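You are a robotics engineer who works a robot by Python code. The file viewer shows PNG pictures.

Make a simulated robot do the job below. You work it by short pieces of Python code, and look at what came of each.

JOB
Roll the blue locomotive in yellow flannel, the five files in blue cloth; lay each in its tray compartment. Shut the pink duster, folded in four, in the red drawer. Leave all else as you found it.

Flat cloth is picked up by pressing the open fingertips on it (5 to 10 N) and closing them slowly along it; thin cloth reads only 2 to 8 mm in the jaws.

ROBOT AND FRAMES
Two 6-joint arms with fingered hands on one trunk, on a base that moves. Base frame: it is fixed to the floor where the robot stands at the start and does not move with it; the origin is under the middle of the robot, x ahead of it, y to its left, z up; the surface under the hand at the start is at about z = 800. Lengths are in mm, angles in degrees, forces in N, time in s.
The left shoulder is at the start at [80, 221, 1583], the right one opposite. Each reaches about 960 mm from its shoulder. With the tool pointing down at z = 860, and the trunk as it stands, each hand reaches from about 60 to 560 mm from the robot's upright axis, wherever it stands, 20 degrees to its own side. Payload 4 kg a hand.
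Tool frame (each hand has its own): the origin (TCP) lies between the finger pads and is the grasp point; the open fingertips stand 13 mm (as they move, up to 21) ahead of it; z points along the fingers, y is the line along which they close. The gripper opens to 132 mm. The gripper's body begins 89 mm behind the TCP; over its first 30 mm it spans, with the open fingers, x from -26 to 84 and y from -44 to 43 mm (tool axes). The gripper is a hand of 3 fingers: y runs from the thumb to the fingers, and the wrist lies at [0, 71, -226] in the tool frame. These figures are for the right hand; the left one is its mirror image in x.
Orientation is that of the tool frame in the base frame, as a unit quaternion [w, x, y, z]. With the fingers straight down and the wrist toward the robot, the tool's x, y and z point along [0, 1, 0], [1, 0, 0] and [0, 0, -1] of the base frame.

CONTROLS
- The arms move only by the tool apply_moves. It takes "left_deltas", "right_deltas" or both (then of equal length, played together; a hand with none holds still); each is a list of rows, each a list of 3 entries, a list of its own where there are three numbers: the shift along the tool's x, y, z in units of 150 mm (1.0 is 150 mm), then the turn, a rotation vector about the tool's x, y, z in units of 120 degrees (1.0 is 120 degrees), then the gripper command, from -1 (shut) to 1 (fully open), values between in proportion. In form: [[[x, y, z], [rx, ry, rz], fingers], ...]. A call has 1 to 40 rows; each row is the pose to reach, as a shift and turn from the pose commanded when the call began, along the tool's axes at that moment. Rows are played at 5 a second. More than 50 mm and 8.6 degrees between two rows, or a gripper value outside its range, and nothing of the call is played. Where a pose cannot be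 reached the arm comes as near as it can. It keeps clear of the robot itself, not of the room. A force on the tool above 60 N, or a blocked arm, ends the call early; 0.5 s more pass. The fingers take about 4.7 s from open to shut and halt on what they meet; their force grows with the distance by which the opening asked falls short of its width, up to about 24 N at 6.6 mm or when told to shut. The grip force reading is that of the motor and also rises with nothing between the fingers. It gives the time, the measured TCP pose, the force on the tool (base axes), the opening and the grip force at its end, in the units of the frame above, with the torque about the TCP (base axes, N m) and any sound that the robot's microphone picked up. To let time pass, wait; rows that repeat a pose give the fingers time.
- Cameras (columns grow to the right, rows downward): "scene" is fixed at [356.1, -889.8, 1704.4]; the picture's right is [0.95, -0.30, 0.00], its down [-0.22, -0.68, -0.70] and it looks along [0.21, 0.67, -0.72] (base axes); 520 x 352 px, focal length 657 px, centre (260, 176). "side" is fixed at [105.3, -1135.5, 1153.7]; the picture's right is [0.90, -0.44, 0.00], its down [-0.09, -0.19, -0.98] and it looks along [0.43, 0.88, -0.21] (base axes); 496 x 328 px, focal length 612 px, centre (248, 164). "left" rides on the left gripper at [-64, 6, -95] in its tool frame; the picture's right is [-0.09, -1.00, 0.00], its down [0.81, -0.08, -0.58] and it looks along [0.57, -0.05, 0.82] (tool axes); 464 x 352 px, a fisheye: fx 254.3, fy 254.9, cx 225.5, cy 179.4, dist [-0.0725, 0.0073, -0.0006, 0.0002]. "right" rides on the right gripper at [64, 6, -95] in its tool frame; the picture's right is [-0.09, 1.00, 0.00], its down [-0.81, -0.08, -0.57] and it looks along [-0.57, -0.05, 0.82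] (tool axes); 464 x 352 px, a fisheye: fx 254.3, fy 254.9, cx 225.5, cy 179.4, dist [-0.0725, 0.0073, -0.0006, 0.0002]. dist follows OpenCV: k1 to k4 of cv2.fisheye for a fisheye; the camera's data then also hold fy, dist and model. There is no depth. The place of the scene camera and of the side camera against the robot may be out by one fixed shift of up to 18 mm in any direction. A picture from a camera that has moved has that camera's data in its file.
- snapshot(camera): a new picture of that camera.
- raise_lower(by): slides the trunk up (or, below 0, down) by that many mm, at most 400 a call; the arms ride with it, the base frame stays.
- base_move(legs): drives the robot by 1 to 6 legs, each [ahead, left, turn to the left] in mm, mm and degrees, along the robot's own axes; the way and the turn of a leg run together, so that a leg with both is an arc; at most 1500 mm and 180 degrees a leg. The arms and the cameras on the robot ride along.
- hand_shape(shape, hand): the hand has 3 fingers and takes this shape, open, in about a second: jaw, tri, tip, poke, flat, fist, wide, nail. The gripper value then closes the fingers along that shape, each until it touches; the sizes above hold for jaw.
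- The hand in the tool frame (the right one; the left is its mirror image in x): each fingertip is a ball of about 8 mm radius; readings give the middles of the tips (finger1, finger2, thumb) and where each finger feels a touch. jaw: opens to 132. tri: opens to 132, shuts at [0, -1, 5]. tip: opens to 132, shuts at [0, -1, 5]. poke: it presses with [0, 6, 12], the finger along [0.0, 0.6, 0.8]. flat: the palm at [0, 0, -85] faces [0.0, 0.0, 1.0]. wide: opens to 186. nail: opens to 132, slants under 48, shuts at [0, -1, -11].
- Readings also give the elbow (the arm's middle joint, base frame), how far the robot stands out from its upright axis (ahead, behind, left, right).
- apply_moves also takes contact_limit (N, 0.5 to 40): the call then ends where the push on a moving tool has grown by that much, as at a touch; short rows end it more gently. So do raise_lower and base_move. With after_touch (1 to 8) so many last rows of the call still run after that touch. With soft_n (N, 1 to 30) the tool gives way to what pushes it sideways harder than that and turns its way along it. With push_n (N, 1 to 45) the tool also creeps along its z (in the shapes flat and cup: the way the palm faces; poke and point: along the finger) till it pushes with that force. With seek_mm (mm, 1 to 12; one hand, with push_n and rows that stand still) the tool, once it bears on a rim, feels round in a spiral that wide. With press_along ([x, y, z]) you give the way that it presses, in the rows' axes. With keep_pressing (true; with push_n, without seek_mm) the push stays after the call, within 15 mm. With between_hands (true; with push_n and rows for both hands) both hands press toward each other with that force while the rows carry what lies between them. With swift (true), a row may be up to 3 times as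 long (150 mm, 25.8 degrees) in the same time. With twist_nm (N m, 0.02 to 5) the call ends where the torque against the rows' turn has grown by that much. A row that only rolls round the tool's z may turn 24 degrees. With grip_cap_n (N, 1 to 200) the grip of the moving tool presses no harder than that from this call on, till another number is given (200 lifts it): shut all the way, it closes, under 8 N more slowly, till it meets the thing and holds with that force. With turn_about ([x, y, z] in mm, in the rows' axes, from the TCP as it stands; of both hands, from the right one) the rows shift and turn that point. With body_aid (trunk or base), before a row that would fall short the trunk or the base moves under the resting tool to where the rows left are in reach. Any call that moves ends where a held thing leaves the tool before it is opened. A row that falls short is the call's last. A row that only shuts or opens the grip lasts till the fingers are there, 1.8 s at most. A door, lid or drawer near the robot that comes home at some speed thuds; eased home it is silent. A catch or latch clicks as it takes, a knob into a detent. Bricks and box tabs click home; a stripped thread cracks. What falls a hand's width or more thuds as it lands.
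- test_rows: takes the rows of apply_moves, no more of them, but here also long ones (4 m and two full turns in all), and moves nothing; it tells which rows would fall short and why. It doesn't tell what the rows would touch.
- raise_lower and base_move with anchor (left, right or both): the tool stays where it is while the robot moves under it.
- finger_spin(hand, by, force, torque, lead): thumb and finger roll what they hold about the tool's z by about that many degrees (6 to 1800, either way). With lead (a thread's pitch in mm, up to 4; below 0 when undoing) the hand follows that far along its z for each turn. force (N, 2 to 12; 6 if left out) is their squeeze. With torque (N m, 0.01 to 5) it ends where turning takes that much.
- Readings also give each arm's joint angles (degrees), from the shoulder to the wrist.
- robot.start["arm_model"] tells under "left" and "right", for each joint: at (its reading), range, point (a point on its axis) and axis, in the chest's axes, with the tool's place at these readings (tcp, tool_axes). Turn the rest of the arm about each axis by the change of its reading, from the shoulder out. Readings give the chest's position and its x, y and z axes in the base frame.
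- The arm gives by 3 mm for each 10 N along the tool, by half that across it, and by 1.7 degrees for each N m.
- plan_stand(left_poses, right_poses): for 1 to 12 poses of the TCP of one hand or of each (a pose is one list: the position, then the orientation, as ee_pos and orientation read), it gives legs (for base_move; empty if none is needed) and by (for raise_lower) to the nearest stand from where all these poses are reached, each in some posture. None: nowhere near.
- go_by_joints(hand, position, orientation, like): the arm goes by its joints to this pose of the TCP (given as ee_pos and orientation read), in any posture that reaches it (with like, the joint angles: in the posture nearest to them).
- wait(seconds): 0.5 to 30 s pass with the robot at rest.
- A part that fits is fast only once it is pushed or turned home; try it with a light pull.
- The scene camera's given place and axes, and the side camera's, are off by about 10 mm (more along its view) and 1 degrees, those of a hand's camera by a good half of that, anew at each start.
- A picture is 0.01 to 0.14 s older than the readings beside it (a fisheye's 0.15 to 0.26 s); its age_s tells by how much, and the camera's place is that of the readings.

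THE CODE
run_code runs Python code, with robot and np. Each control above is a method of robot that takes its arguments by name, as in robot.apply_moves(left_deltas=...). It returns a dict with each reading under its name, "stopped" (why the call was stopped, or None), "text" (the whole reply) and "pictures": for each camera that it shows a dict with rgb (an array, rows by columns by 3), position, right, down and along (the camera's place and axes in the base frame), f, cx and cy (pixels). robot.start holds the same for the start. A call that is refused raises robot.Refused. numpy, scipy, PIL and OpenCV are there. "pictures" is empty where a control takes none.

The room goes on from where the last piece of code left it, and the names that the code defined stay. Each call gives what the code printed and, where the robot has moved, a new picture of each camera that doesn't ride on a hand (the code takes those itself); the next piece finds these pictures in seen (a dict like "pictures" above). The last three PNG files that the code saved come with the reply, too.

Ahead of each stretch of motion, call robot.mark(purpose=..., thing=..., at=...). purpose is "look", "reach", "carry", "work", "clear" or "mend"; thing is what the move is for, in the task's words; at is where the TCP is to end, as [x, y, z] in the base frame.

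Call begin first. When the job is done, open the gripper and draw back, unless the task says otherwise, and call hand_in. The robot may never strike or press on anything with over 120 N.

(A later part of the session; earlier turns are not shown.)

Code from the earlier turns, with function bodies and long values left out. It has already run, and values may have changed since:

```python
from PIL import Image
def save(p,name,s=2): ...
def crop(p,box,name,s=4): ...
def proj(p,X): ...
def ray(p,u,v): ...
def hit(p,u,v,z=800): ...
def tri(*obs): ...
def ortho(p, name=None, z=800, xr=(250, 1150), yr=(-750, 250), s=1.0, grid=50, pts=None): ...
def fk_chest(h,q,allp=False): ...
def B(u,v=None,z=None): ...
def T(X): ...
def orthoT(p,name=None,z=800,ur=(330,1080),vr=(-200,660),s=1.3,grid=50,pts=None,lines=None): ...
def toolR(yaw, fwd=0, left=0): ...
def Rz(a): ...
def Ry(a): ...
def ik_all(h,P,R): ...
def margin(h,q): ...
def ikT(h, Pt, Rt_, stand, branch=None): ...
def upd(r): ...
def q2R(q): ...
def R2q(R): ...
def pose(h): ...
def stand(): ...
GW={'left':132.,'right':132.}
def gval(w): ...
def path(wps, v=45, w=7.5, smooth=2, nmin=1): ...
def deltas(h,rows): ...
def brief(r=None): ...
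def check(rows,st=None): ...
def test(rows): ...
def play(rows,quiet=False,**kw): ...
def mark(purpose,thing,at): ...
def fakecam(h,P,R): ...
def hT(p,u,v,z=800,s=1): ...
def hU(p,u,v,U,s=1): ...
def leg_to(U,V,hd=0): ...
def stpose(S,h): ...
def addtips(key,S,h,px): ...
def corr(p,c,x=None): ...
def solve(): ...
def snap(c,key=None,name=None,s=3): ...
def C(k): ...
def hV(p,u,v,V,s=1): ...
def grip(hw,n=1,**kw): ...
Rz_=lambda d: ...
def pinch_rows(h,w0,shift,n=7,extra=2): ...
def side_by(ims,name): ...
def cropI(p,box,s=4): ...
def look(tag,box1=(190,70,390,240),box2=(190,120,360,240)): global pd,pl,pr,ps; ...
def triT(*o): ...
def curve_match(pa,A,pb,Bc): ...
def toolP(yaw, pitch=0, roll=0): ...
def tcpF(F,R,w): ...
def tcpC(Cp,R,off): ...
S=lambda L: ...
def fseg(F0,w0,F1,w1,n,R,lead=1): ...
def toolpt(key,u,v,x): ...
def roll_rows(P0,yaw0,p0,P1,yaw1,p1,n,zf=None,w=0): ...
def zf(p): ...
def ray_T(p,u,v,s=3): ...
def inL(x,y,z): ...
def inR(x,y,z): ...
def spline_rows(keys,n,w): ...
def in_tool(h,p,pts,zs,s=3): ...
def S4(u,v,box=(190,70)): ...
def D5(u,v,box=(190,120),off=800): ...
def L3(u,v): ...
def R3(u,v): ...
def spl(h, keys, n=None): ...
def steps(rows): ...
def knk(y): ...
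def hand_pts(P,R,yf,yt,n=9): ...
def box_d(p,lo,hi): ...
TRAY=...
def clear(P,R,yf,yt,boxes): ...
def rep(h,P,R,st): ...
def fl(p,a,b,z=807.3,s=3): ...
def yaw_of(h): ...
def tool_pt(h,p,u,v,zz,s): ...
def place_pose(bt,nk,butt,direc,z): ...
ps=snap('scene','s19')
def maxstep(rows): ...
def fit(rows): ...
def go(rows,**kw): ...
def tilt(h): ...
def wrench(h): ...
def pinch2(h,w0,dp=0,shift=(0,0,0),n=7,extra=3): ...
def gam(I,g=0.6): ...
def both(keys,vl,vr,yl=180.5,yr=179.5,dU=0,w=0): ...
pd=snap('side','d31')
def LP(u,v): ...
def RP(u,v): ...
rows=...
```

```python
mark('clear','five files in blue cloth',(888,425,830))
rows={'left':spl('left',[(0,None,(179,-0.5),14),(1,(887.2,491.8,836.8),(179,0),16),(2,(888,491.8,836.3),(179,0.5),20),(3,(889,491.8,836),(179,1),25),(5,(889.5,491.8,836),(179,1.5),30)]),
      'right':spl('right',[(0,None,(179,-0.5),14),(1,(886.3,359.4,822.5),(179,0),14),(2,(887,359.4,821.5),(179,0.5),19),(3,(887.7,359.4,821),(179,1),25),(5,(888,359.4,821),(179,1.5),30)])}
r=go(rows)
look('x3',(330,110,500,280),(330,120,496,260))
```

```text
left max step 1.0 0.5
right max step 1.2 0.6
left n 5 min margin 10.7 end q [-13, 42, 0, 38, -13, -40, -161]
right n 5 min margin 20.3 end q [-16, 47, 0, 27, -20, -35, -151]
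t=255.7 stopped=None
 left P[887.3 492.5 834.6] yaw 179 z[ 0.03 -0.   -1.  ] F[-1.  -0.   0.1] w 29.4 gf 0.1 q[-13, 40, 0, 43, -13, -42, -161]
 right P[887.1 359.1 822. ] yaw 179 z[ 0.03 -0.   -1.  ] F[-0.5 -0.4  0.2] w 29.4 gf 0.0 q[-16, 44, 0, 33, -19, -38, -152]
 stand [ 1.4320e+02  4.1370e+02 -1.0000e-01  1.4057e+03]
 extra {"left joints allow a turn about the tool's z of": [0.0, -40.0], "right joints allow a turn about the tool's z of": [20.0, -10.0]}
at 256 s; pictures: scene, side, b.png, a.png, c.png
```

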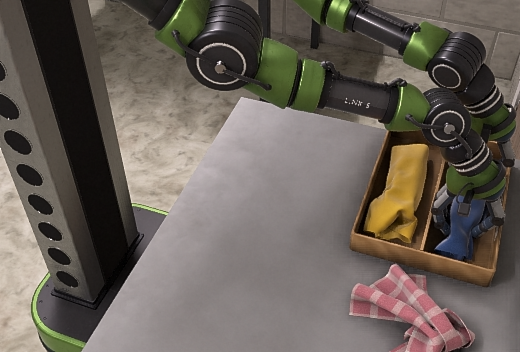

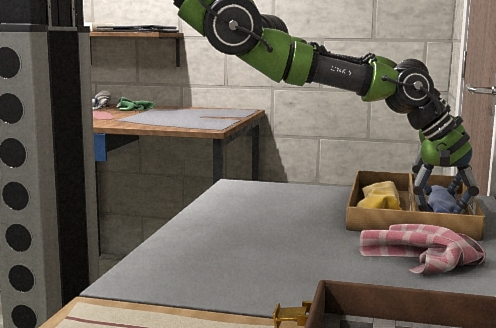

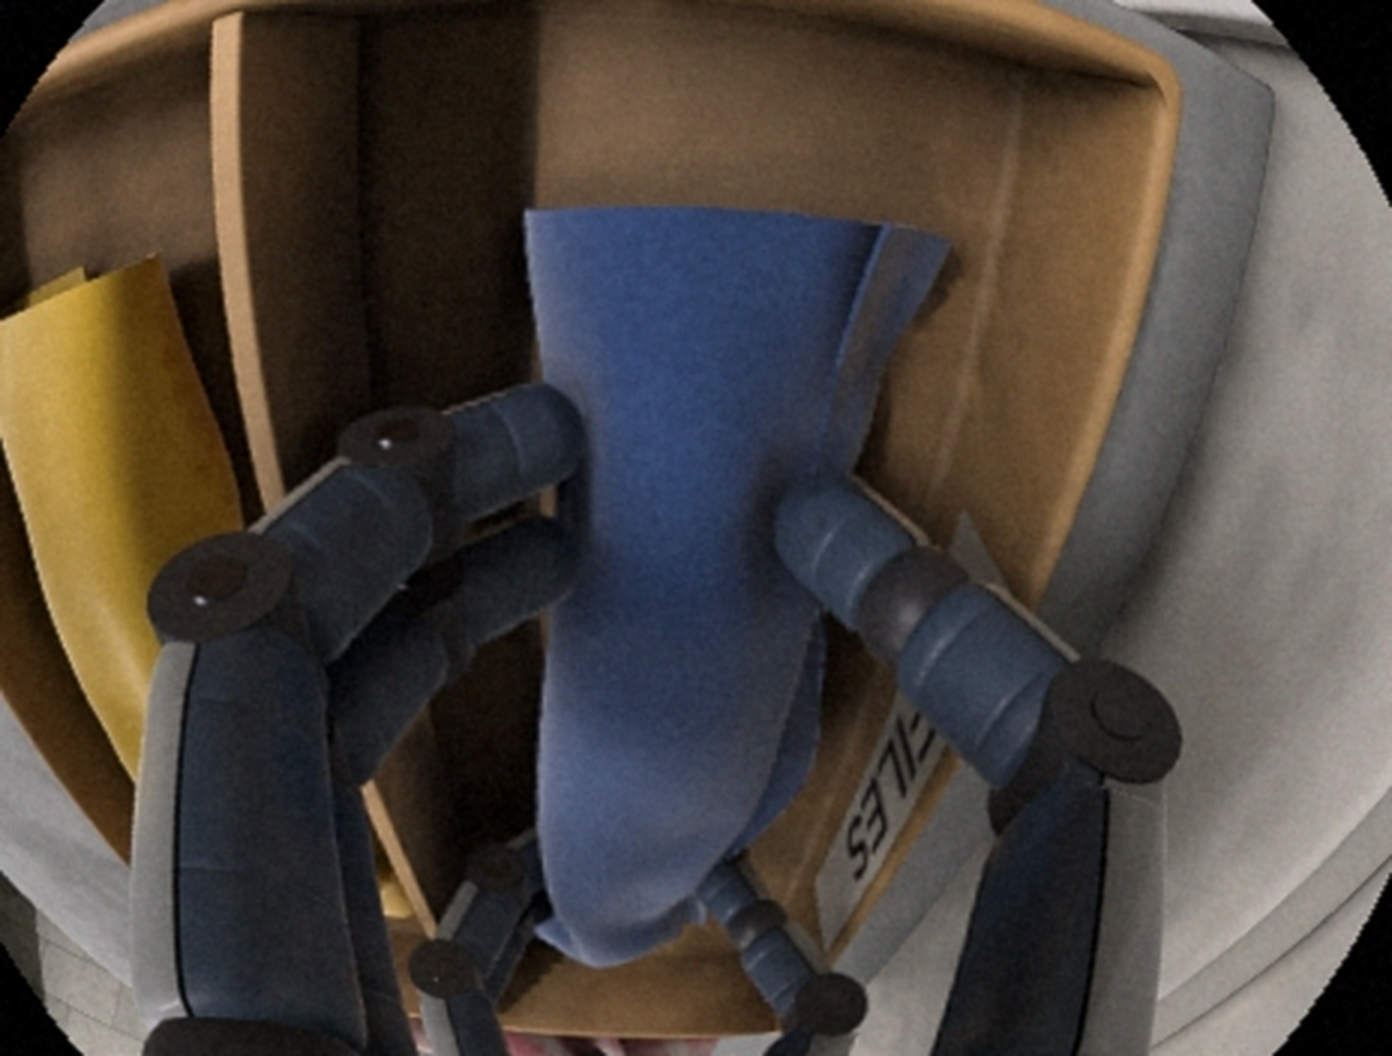

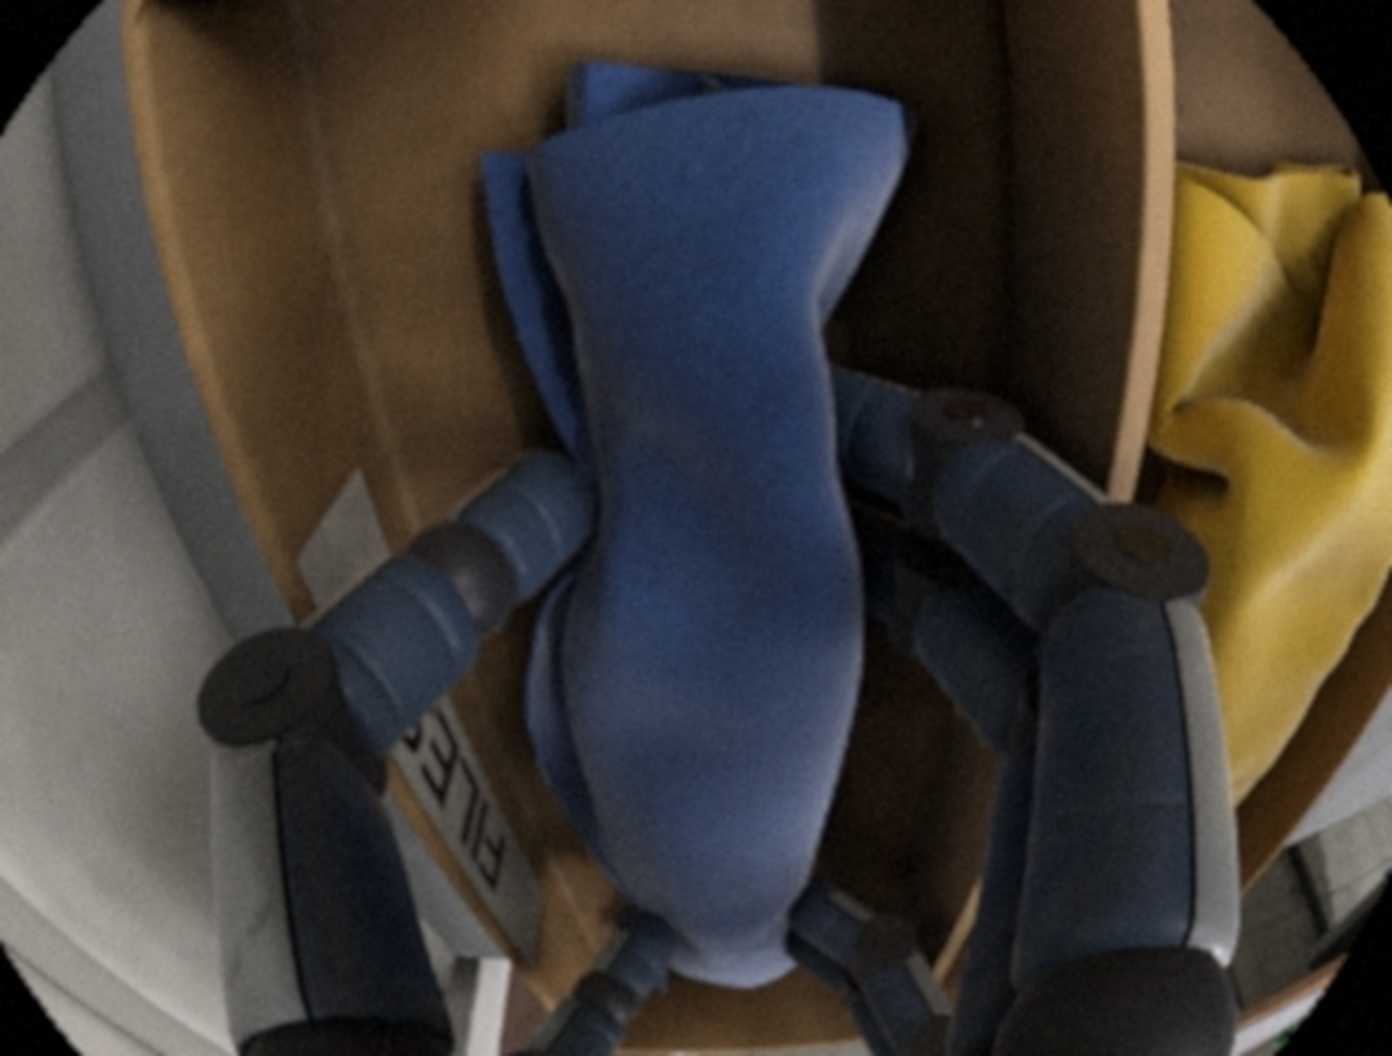

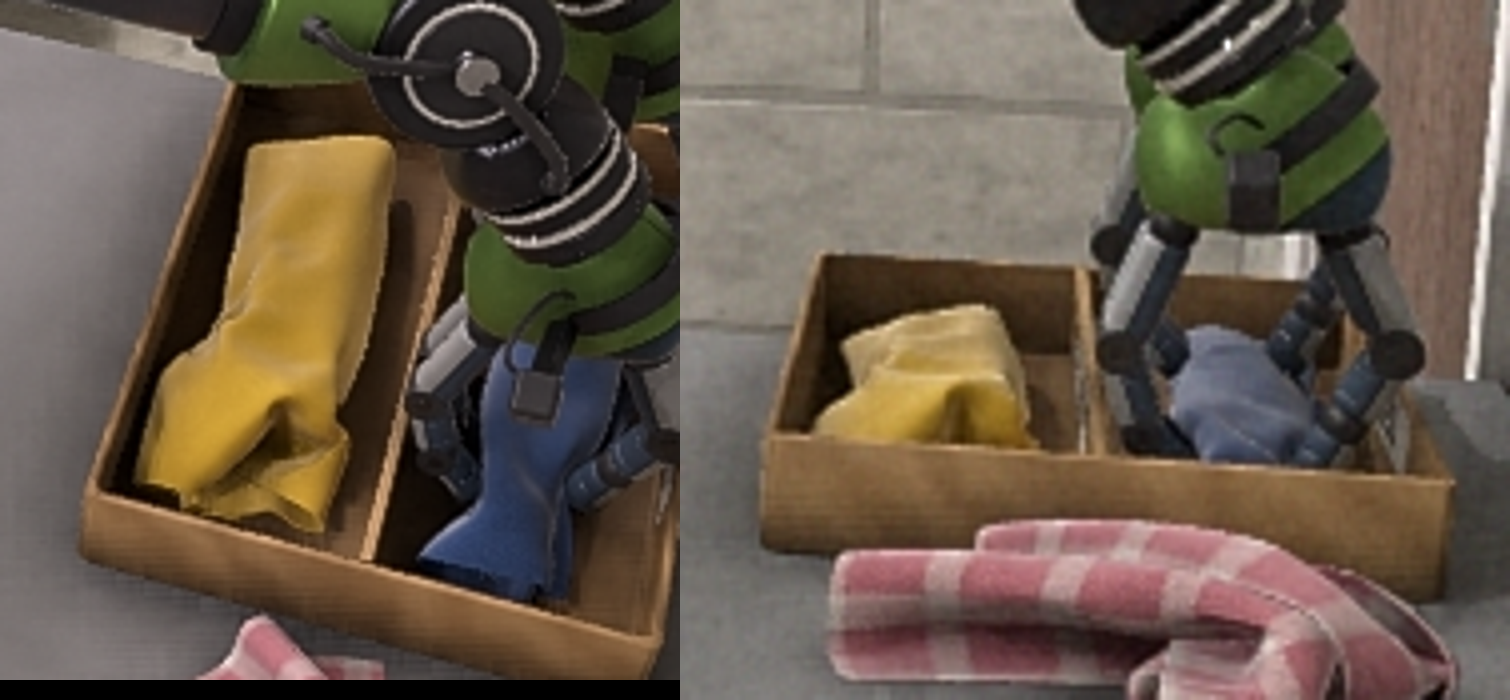

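```python
W={k:TRAY[k] for k in ('div','far')}
keysR=[(0,None,(179,1.5),30),(1,(887,359.2,823),(179,1),36),(2,(886.5,359.2,826),(179,0.5),42),(3,(886.5,359.2,831),(179,0.5),48),(4,(886.5,359.2,839),(179,0.5),54),(5,(886.5,359.2,852),(179,1),56),(7,(885,359.2,890),(179,4),56),(10,(872,355,935),(179,8),56)]
keysL=[(0,None,(179,1.5),30),(1,(887,492,835.5),(179,1),36),(2,(886.5,492,838),(179,0.5),42),(3,(886.5,492,842),(179,0.5),48),(4,(886.5,492,849),(179,0.5),54),(5,(886.5,492,860),(179,1),56),(7,(885,493,895),(179,4),56),(10,(872,500,940),(179,8),56)]
rows={'left':spl('left',keysL),'right':spl('right',keysR)}
for P,R,w in rows['right']:
    print(P.round(),w,clear(P,R,w/2+8.3,-w/2-8.3,W))
```

```text
[887. 359. 823.] 36 {'div': np.float64(3.2), 'far': np.float64(5.3)}
[886. 359. 826.] 42 {'div': np.float64(3.0), 'far': np.float64(5.2)}
[886. 359. 831.] 48 {'div': np.float64(3.4), 'far': np.float64(5.5)}
[886. 359. 839.] 54 {'div': np.float64(5.0), 'far': np.float64(7.0)}
[886. 359. 852.] 56 {'div': np.float64(8.9), 'far': np.float64(11.1)}
[886. 359. 871.] 56 {'div': np.float64(18.1), 'far': np.float64(21.8)}
[885. 359. 890.] 56 {'div': np.float64(33.4), 'far': np.float64(39.7)}
[883. 359. 906.] 56 {'div': np.float64(47.3), 'far': np.float64(56.5)}
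[878. 357. 921.] 56 {'div': np.float64(60.5), 'far': np.float64(73.0)}
[872. 355. 935.] 56 {'div': np.float64(72.6), 'far': np.float64(88.5)}
at 256 s; pictures: none, as the robot has not moved
```

```python
keysR=[(0,None,(179,1.5),30),(1,(887.5,359.2,823.5),(179,1),34),(2,(887.3,359.2,826.5),(179,0.5),38),(3,(887.3,359.2,831),(179,0.5),44),(4,(887.3,359.2,839),(179,0.5),50),(5,(887,359.2,852),(179,1),54),(7,(885,359.2,890),(179,5),54),(10,(868,355,935),(179,10),54)]
keysL=[(0,None,(179,1.5),30),(1,(887.5,492,836),(179,1),34),(2,(887.3,492,838.5),(179,0.5),38),(3,(887.3,492,842),(179,0.5),44),(4,(887.3,492,849),(179,0.5),50),(5,(887,492,860),(179,1),54),(7,(885,493,895),(179,5),54),(10,(868,500,940),(179,10),54)]
rows={'left':spl('left',keysL),'right':spl('right',keysR)}
mark('clear','five files in blue cloth',(868,355,935))
r=go(rows)
look('x4',(330,110,500,280),(330,120,496,260))
```

```text
left max step 18.3 2.3
right max step 19.5 2.3
left n 10 min margin 7.0 end q [-14, 29, 0, 76, -12, -56, -165]
right n 10 min margin 13.2 end q [-17, 31, 0, 73, -17, -55, -159]
t=258.9 stopped=None
 left P[868.1 500.  939.8] yaw 179 z[ 0.17 -0.01 -0.98] F[-0.6  0.1 -0.1] w 53.8 gf 0.0 q[-14, 29, 0, 77, -12, -57, -165]
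 right P[867.5 354.8 935.6] yaw 179 z[ 0.17 -0.   -0.98] F[ 0.1 -0.4 -0.2] w 53.1 gf 0.0 q[-17, 30, 0, 74, -16, -56, -159]
 stand [ 1.4280e+02  4.1370e+02 -1.0000e-01  1.4057e+03]
 extra {"left joints allow a turn about the tool's z of": [0.0, -130.0], "right joints allow a turn about the tool's z of": [110.0, -10.0]}
at 259 s; pictures: scene, side, b.png, a.png, c.png
```

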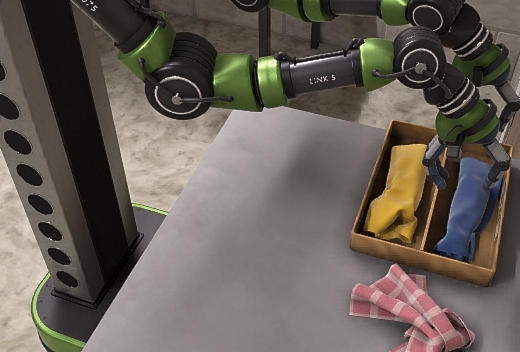

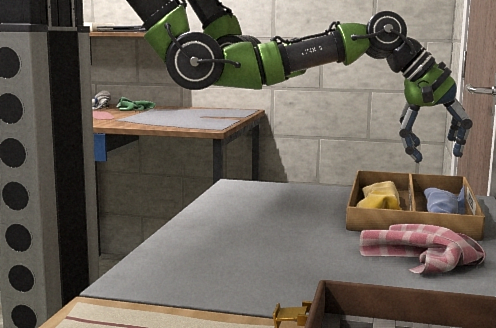

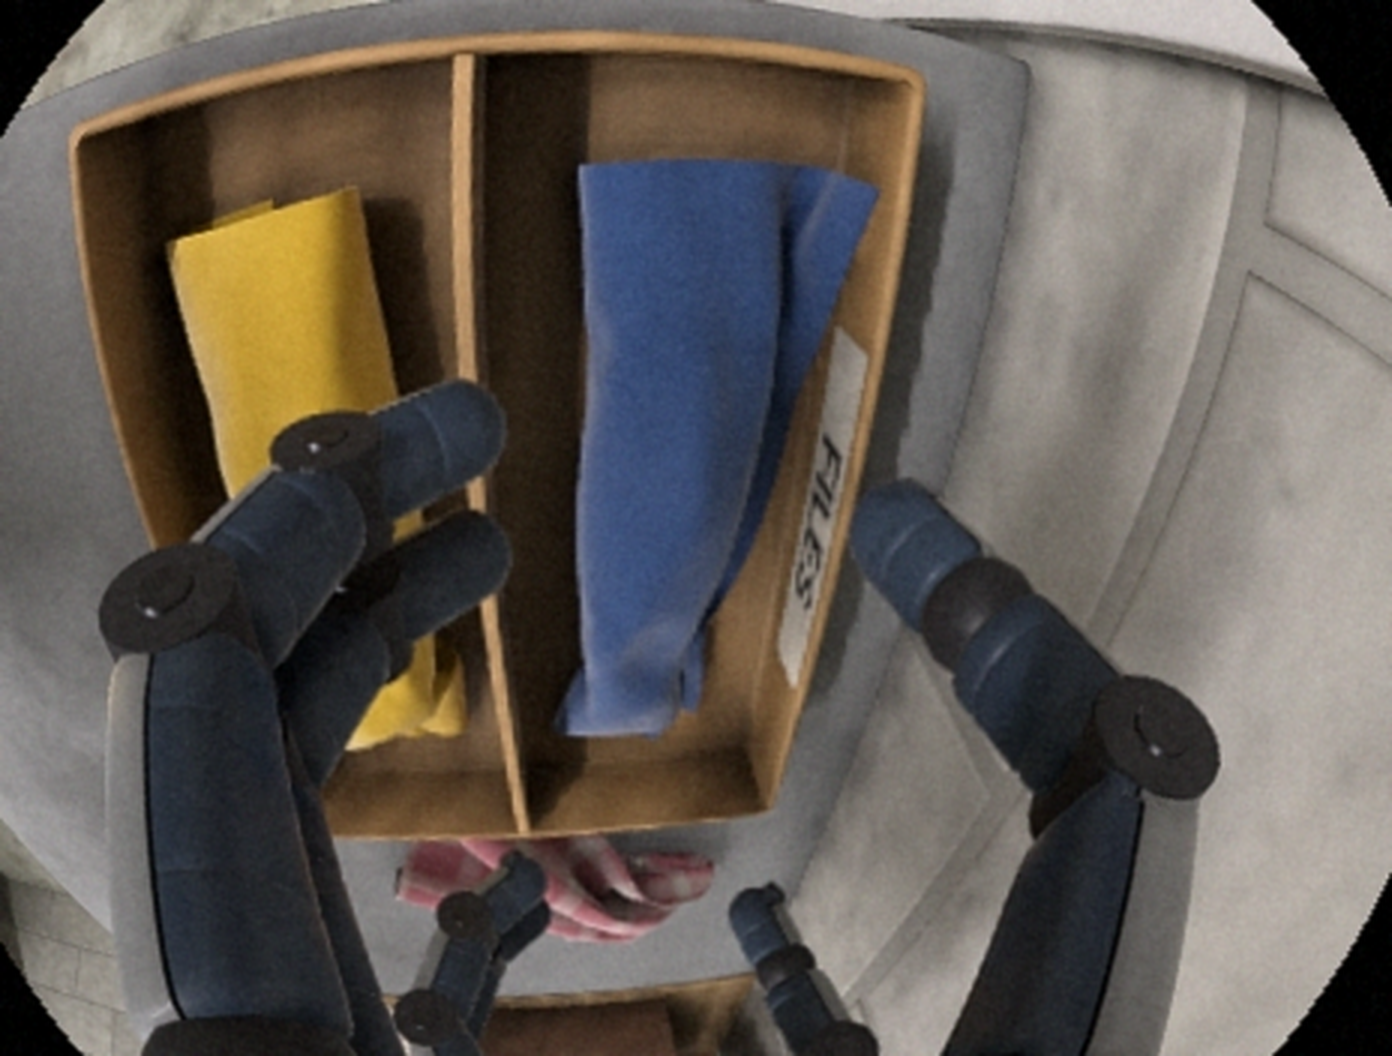

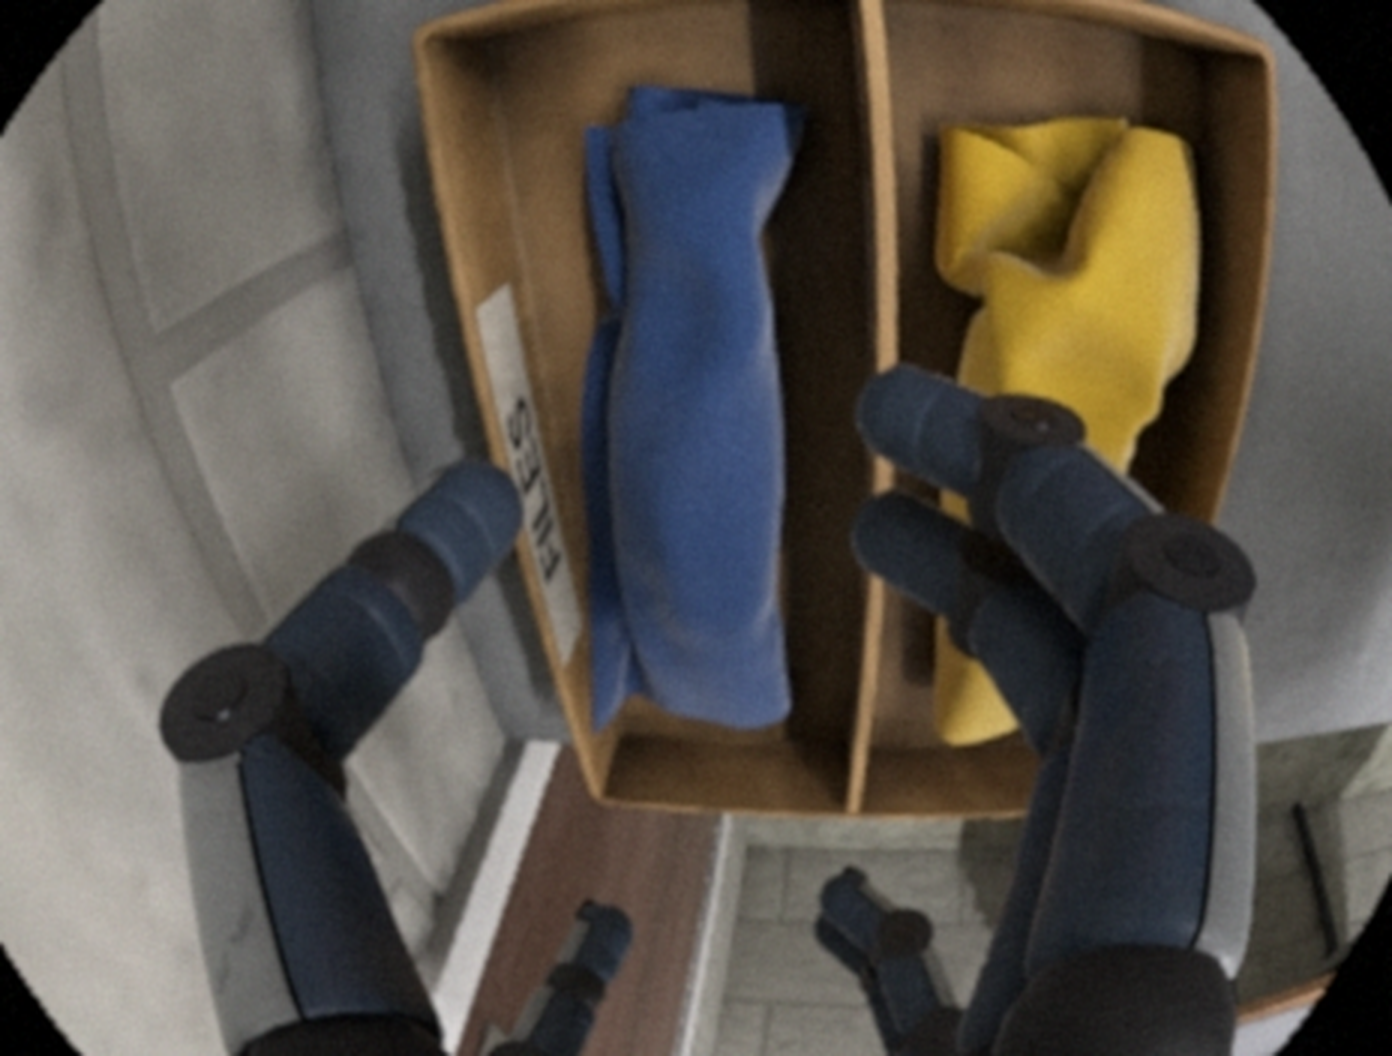

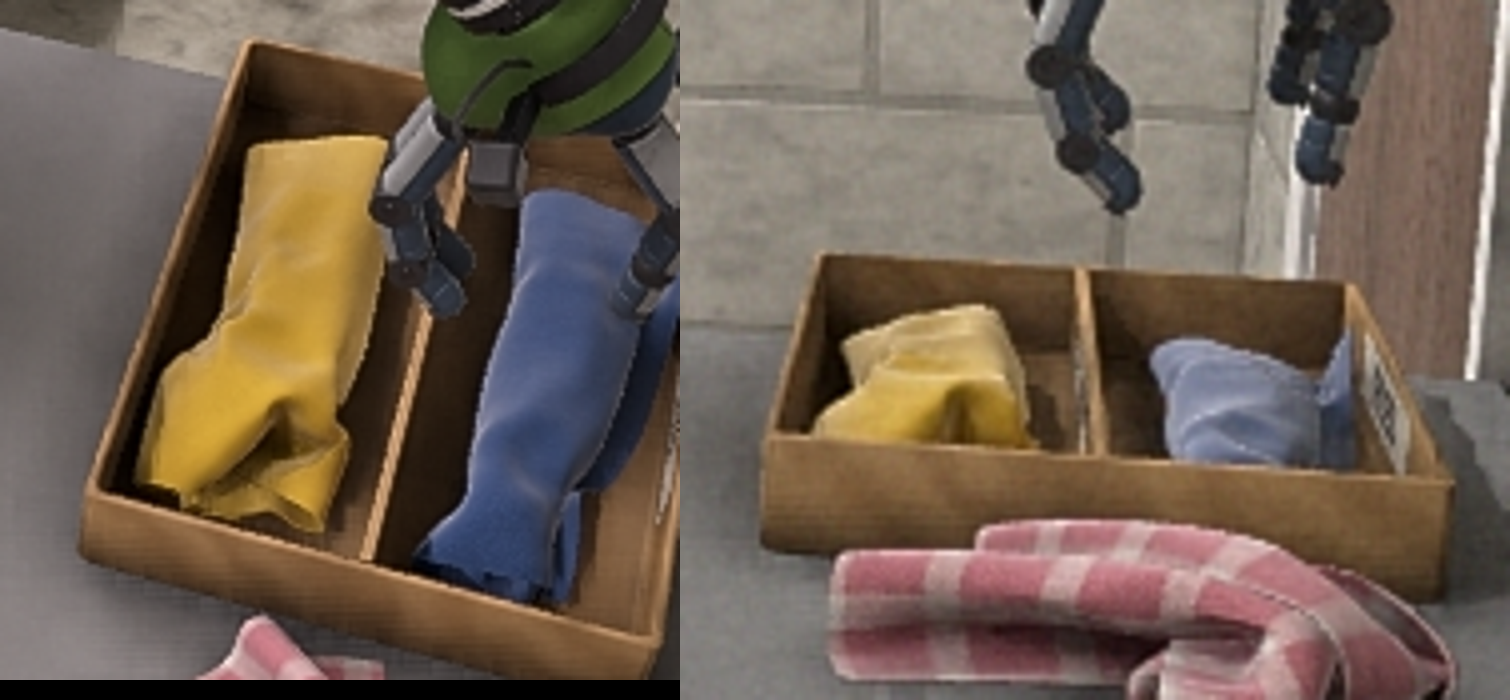

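```python
# average several scene/side frames for less grain
def avg(cam,n=6):
    ps_=[robot.snapshot(camera=cam)['pictures'][cam] for _ in range(n)]
    p=dict(ps_[0]); p['rgb']=np.mean([q['rgb'].astype(float) for q in ps_],0).round().astype(np.uint8); return p
a=cropI(ps,(335,255,485,352),9); a.save('a.png')
b=cropI(pd,(350,210,496,285),9); b.save('b.png')
ims=[Image.fromarray(C(k)['rgb']).resize((928,704),Image.LANCZOS) for k in ('rs9','rs10','r15','r16')]
W_=Image.new('RGB',(1856,1408))
for i,im in enumerate(ims): W_.paste(im,((i%2)*928,(i//2)*704))
W_.save('c.png')
```

```text
at 259 s; pictures: a.png, b.png, c.png
```

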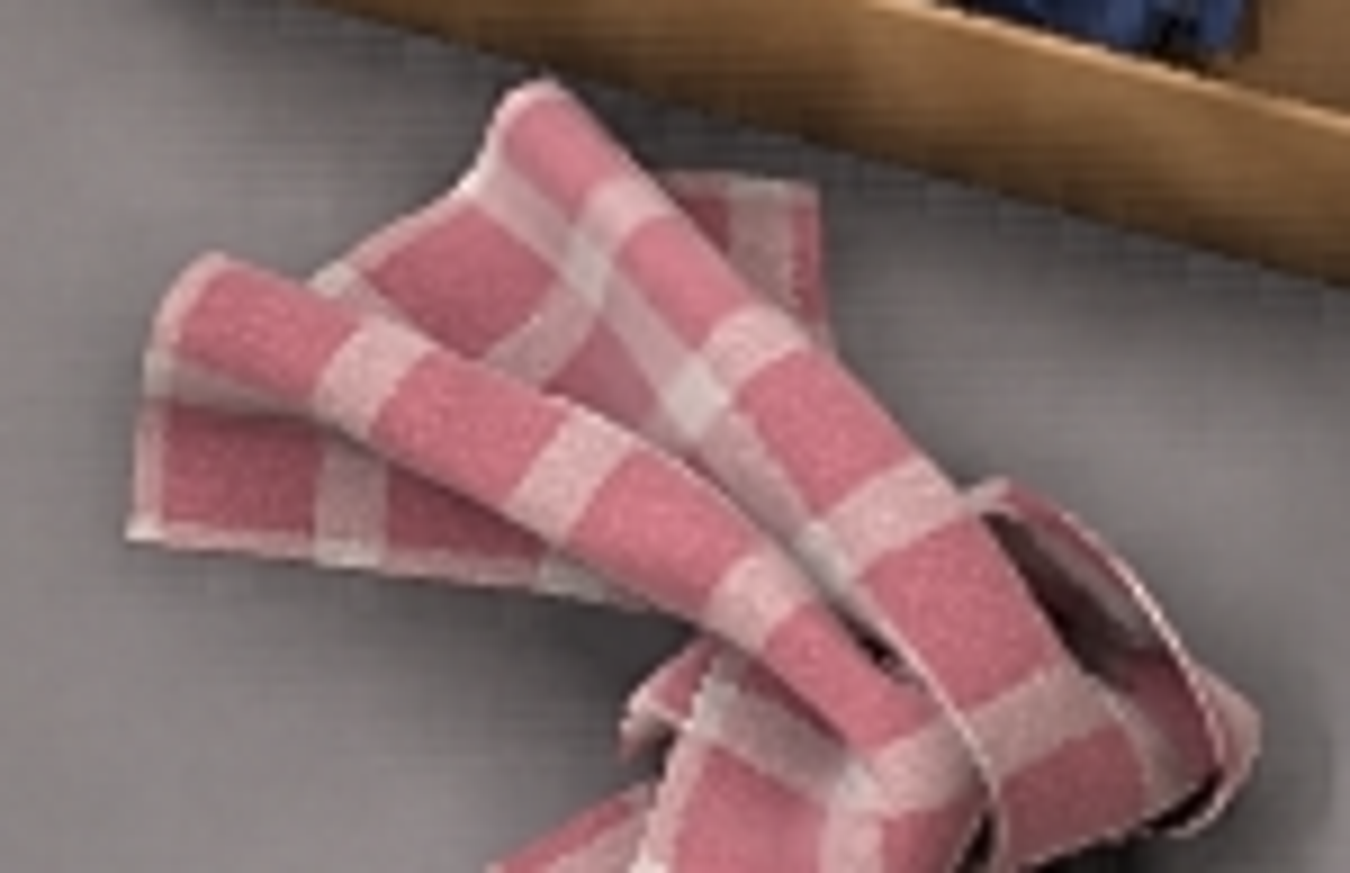

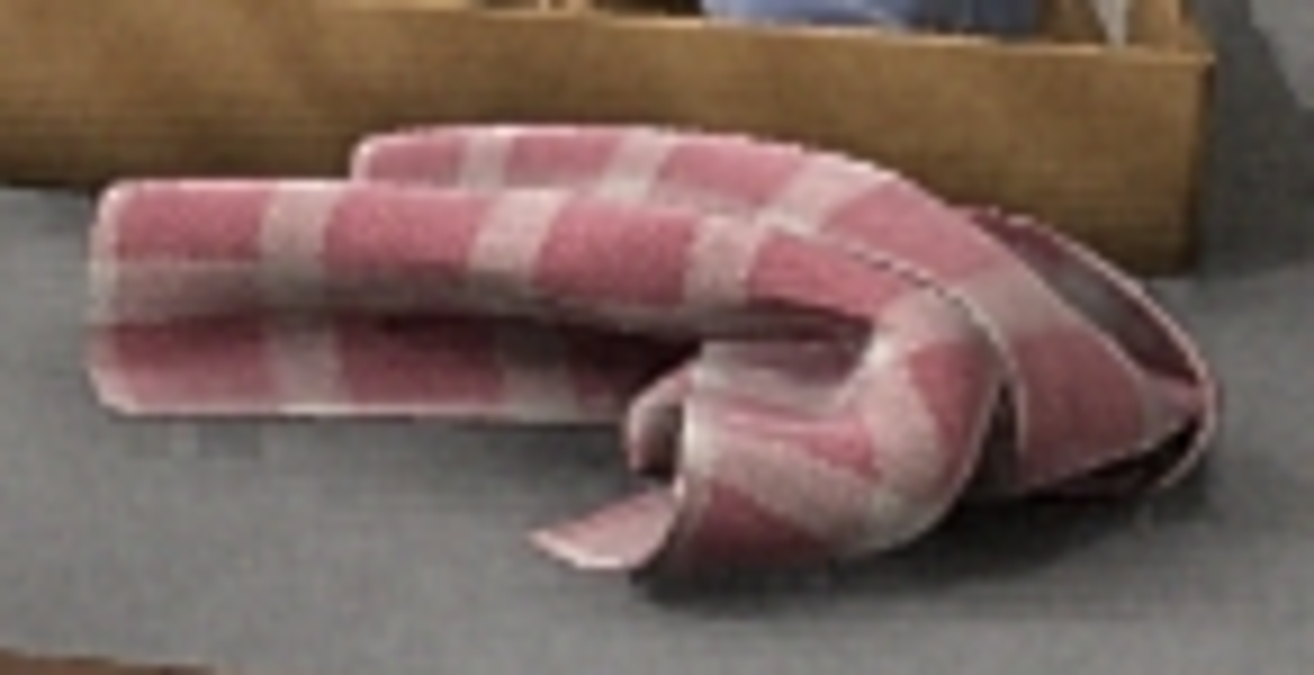

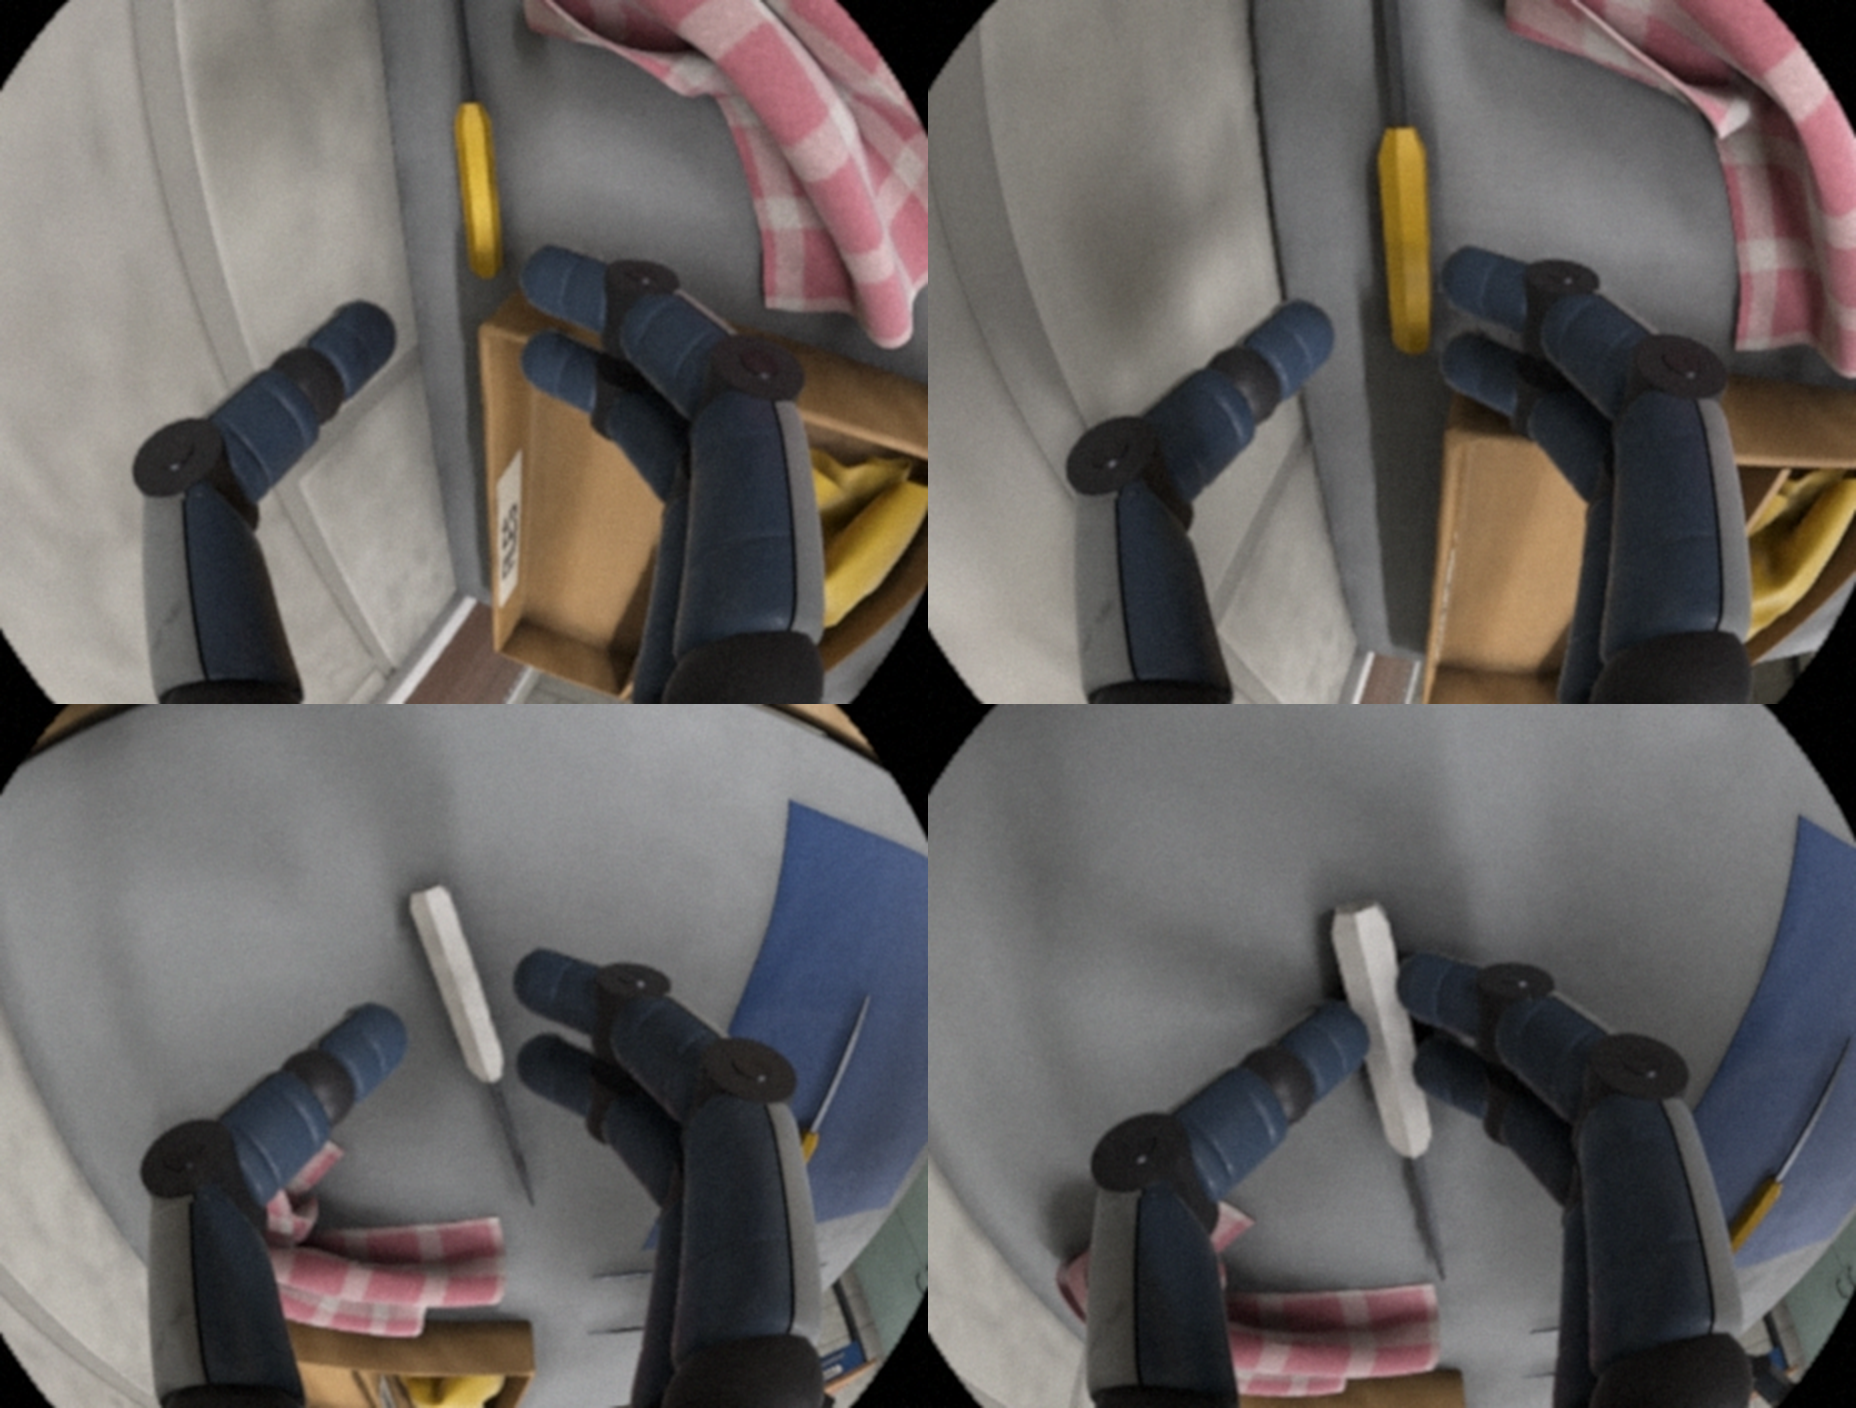

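```python
mark('reach','pink duster',(865,191,935))
r=upd(robot.base_move(legs=[leg_to(140,250,0)])); brief(r)
look('y1',(335,200,505,352),(335,160,496,290))
```

```text
t=261.2 stopped=None
 left P[864.9 336.6 940.1] yaw 179 z[ 0.18 -0.01 -0.98] F[-0.8  0.2 -0.2] w 53.8 gf 0.1 q[-14, 29, 0, 77, -12, -57, -165]
 right P[864.9 191.5 935.1] yaw 179 z[ 0.18 -0.   -0.98] F[ 0.3 -0.2  0. ] w 53.1 gf 0.1 q[-17, 30, 0, 74, -16, -56, -159]
 stand [ 140.   248.     0.  1405.7]
at 261 s; pictures: scene, side, b.png, a.png, c.png
```

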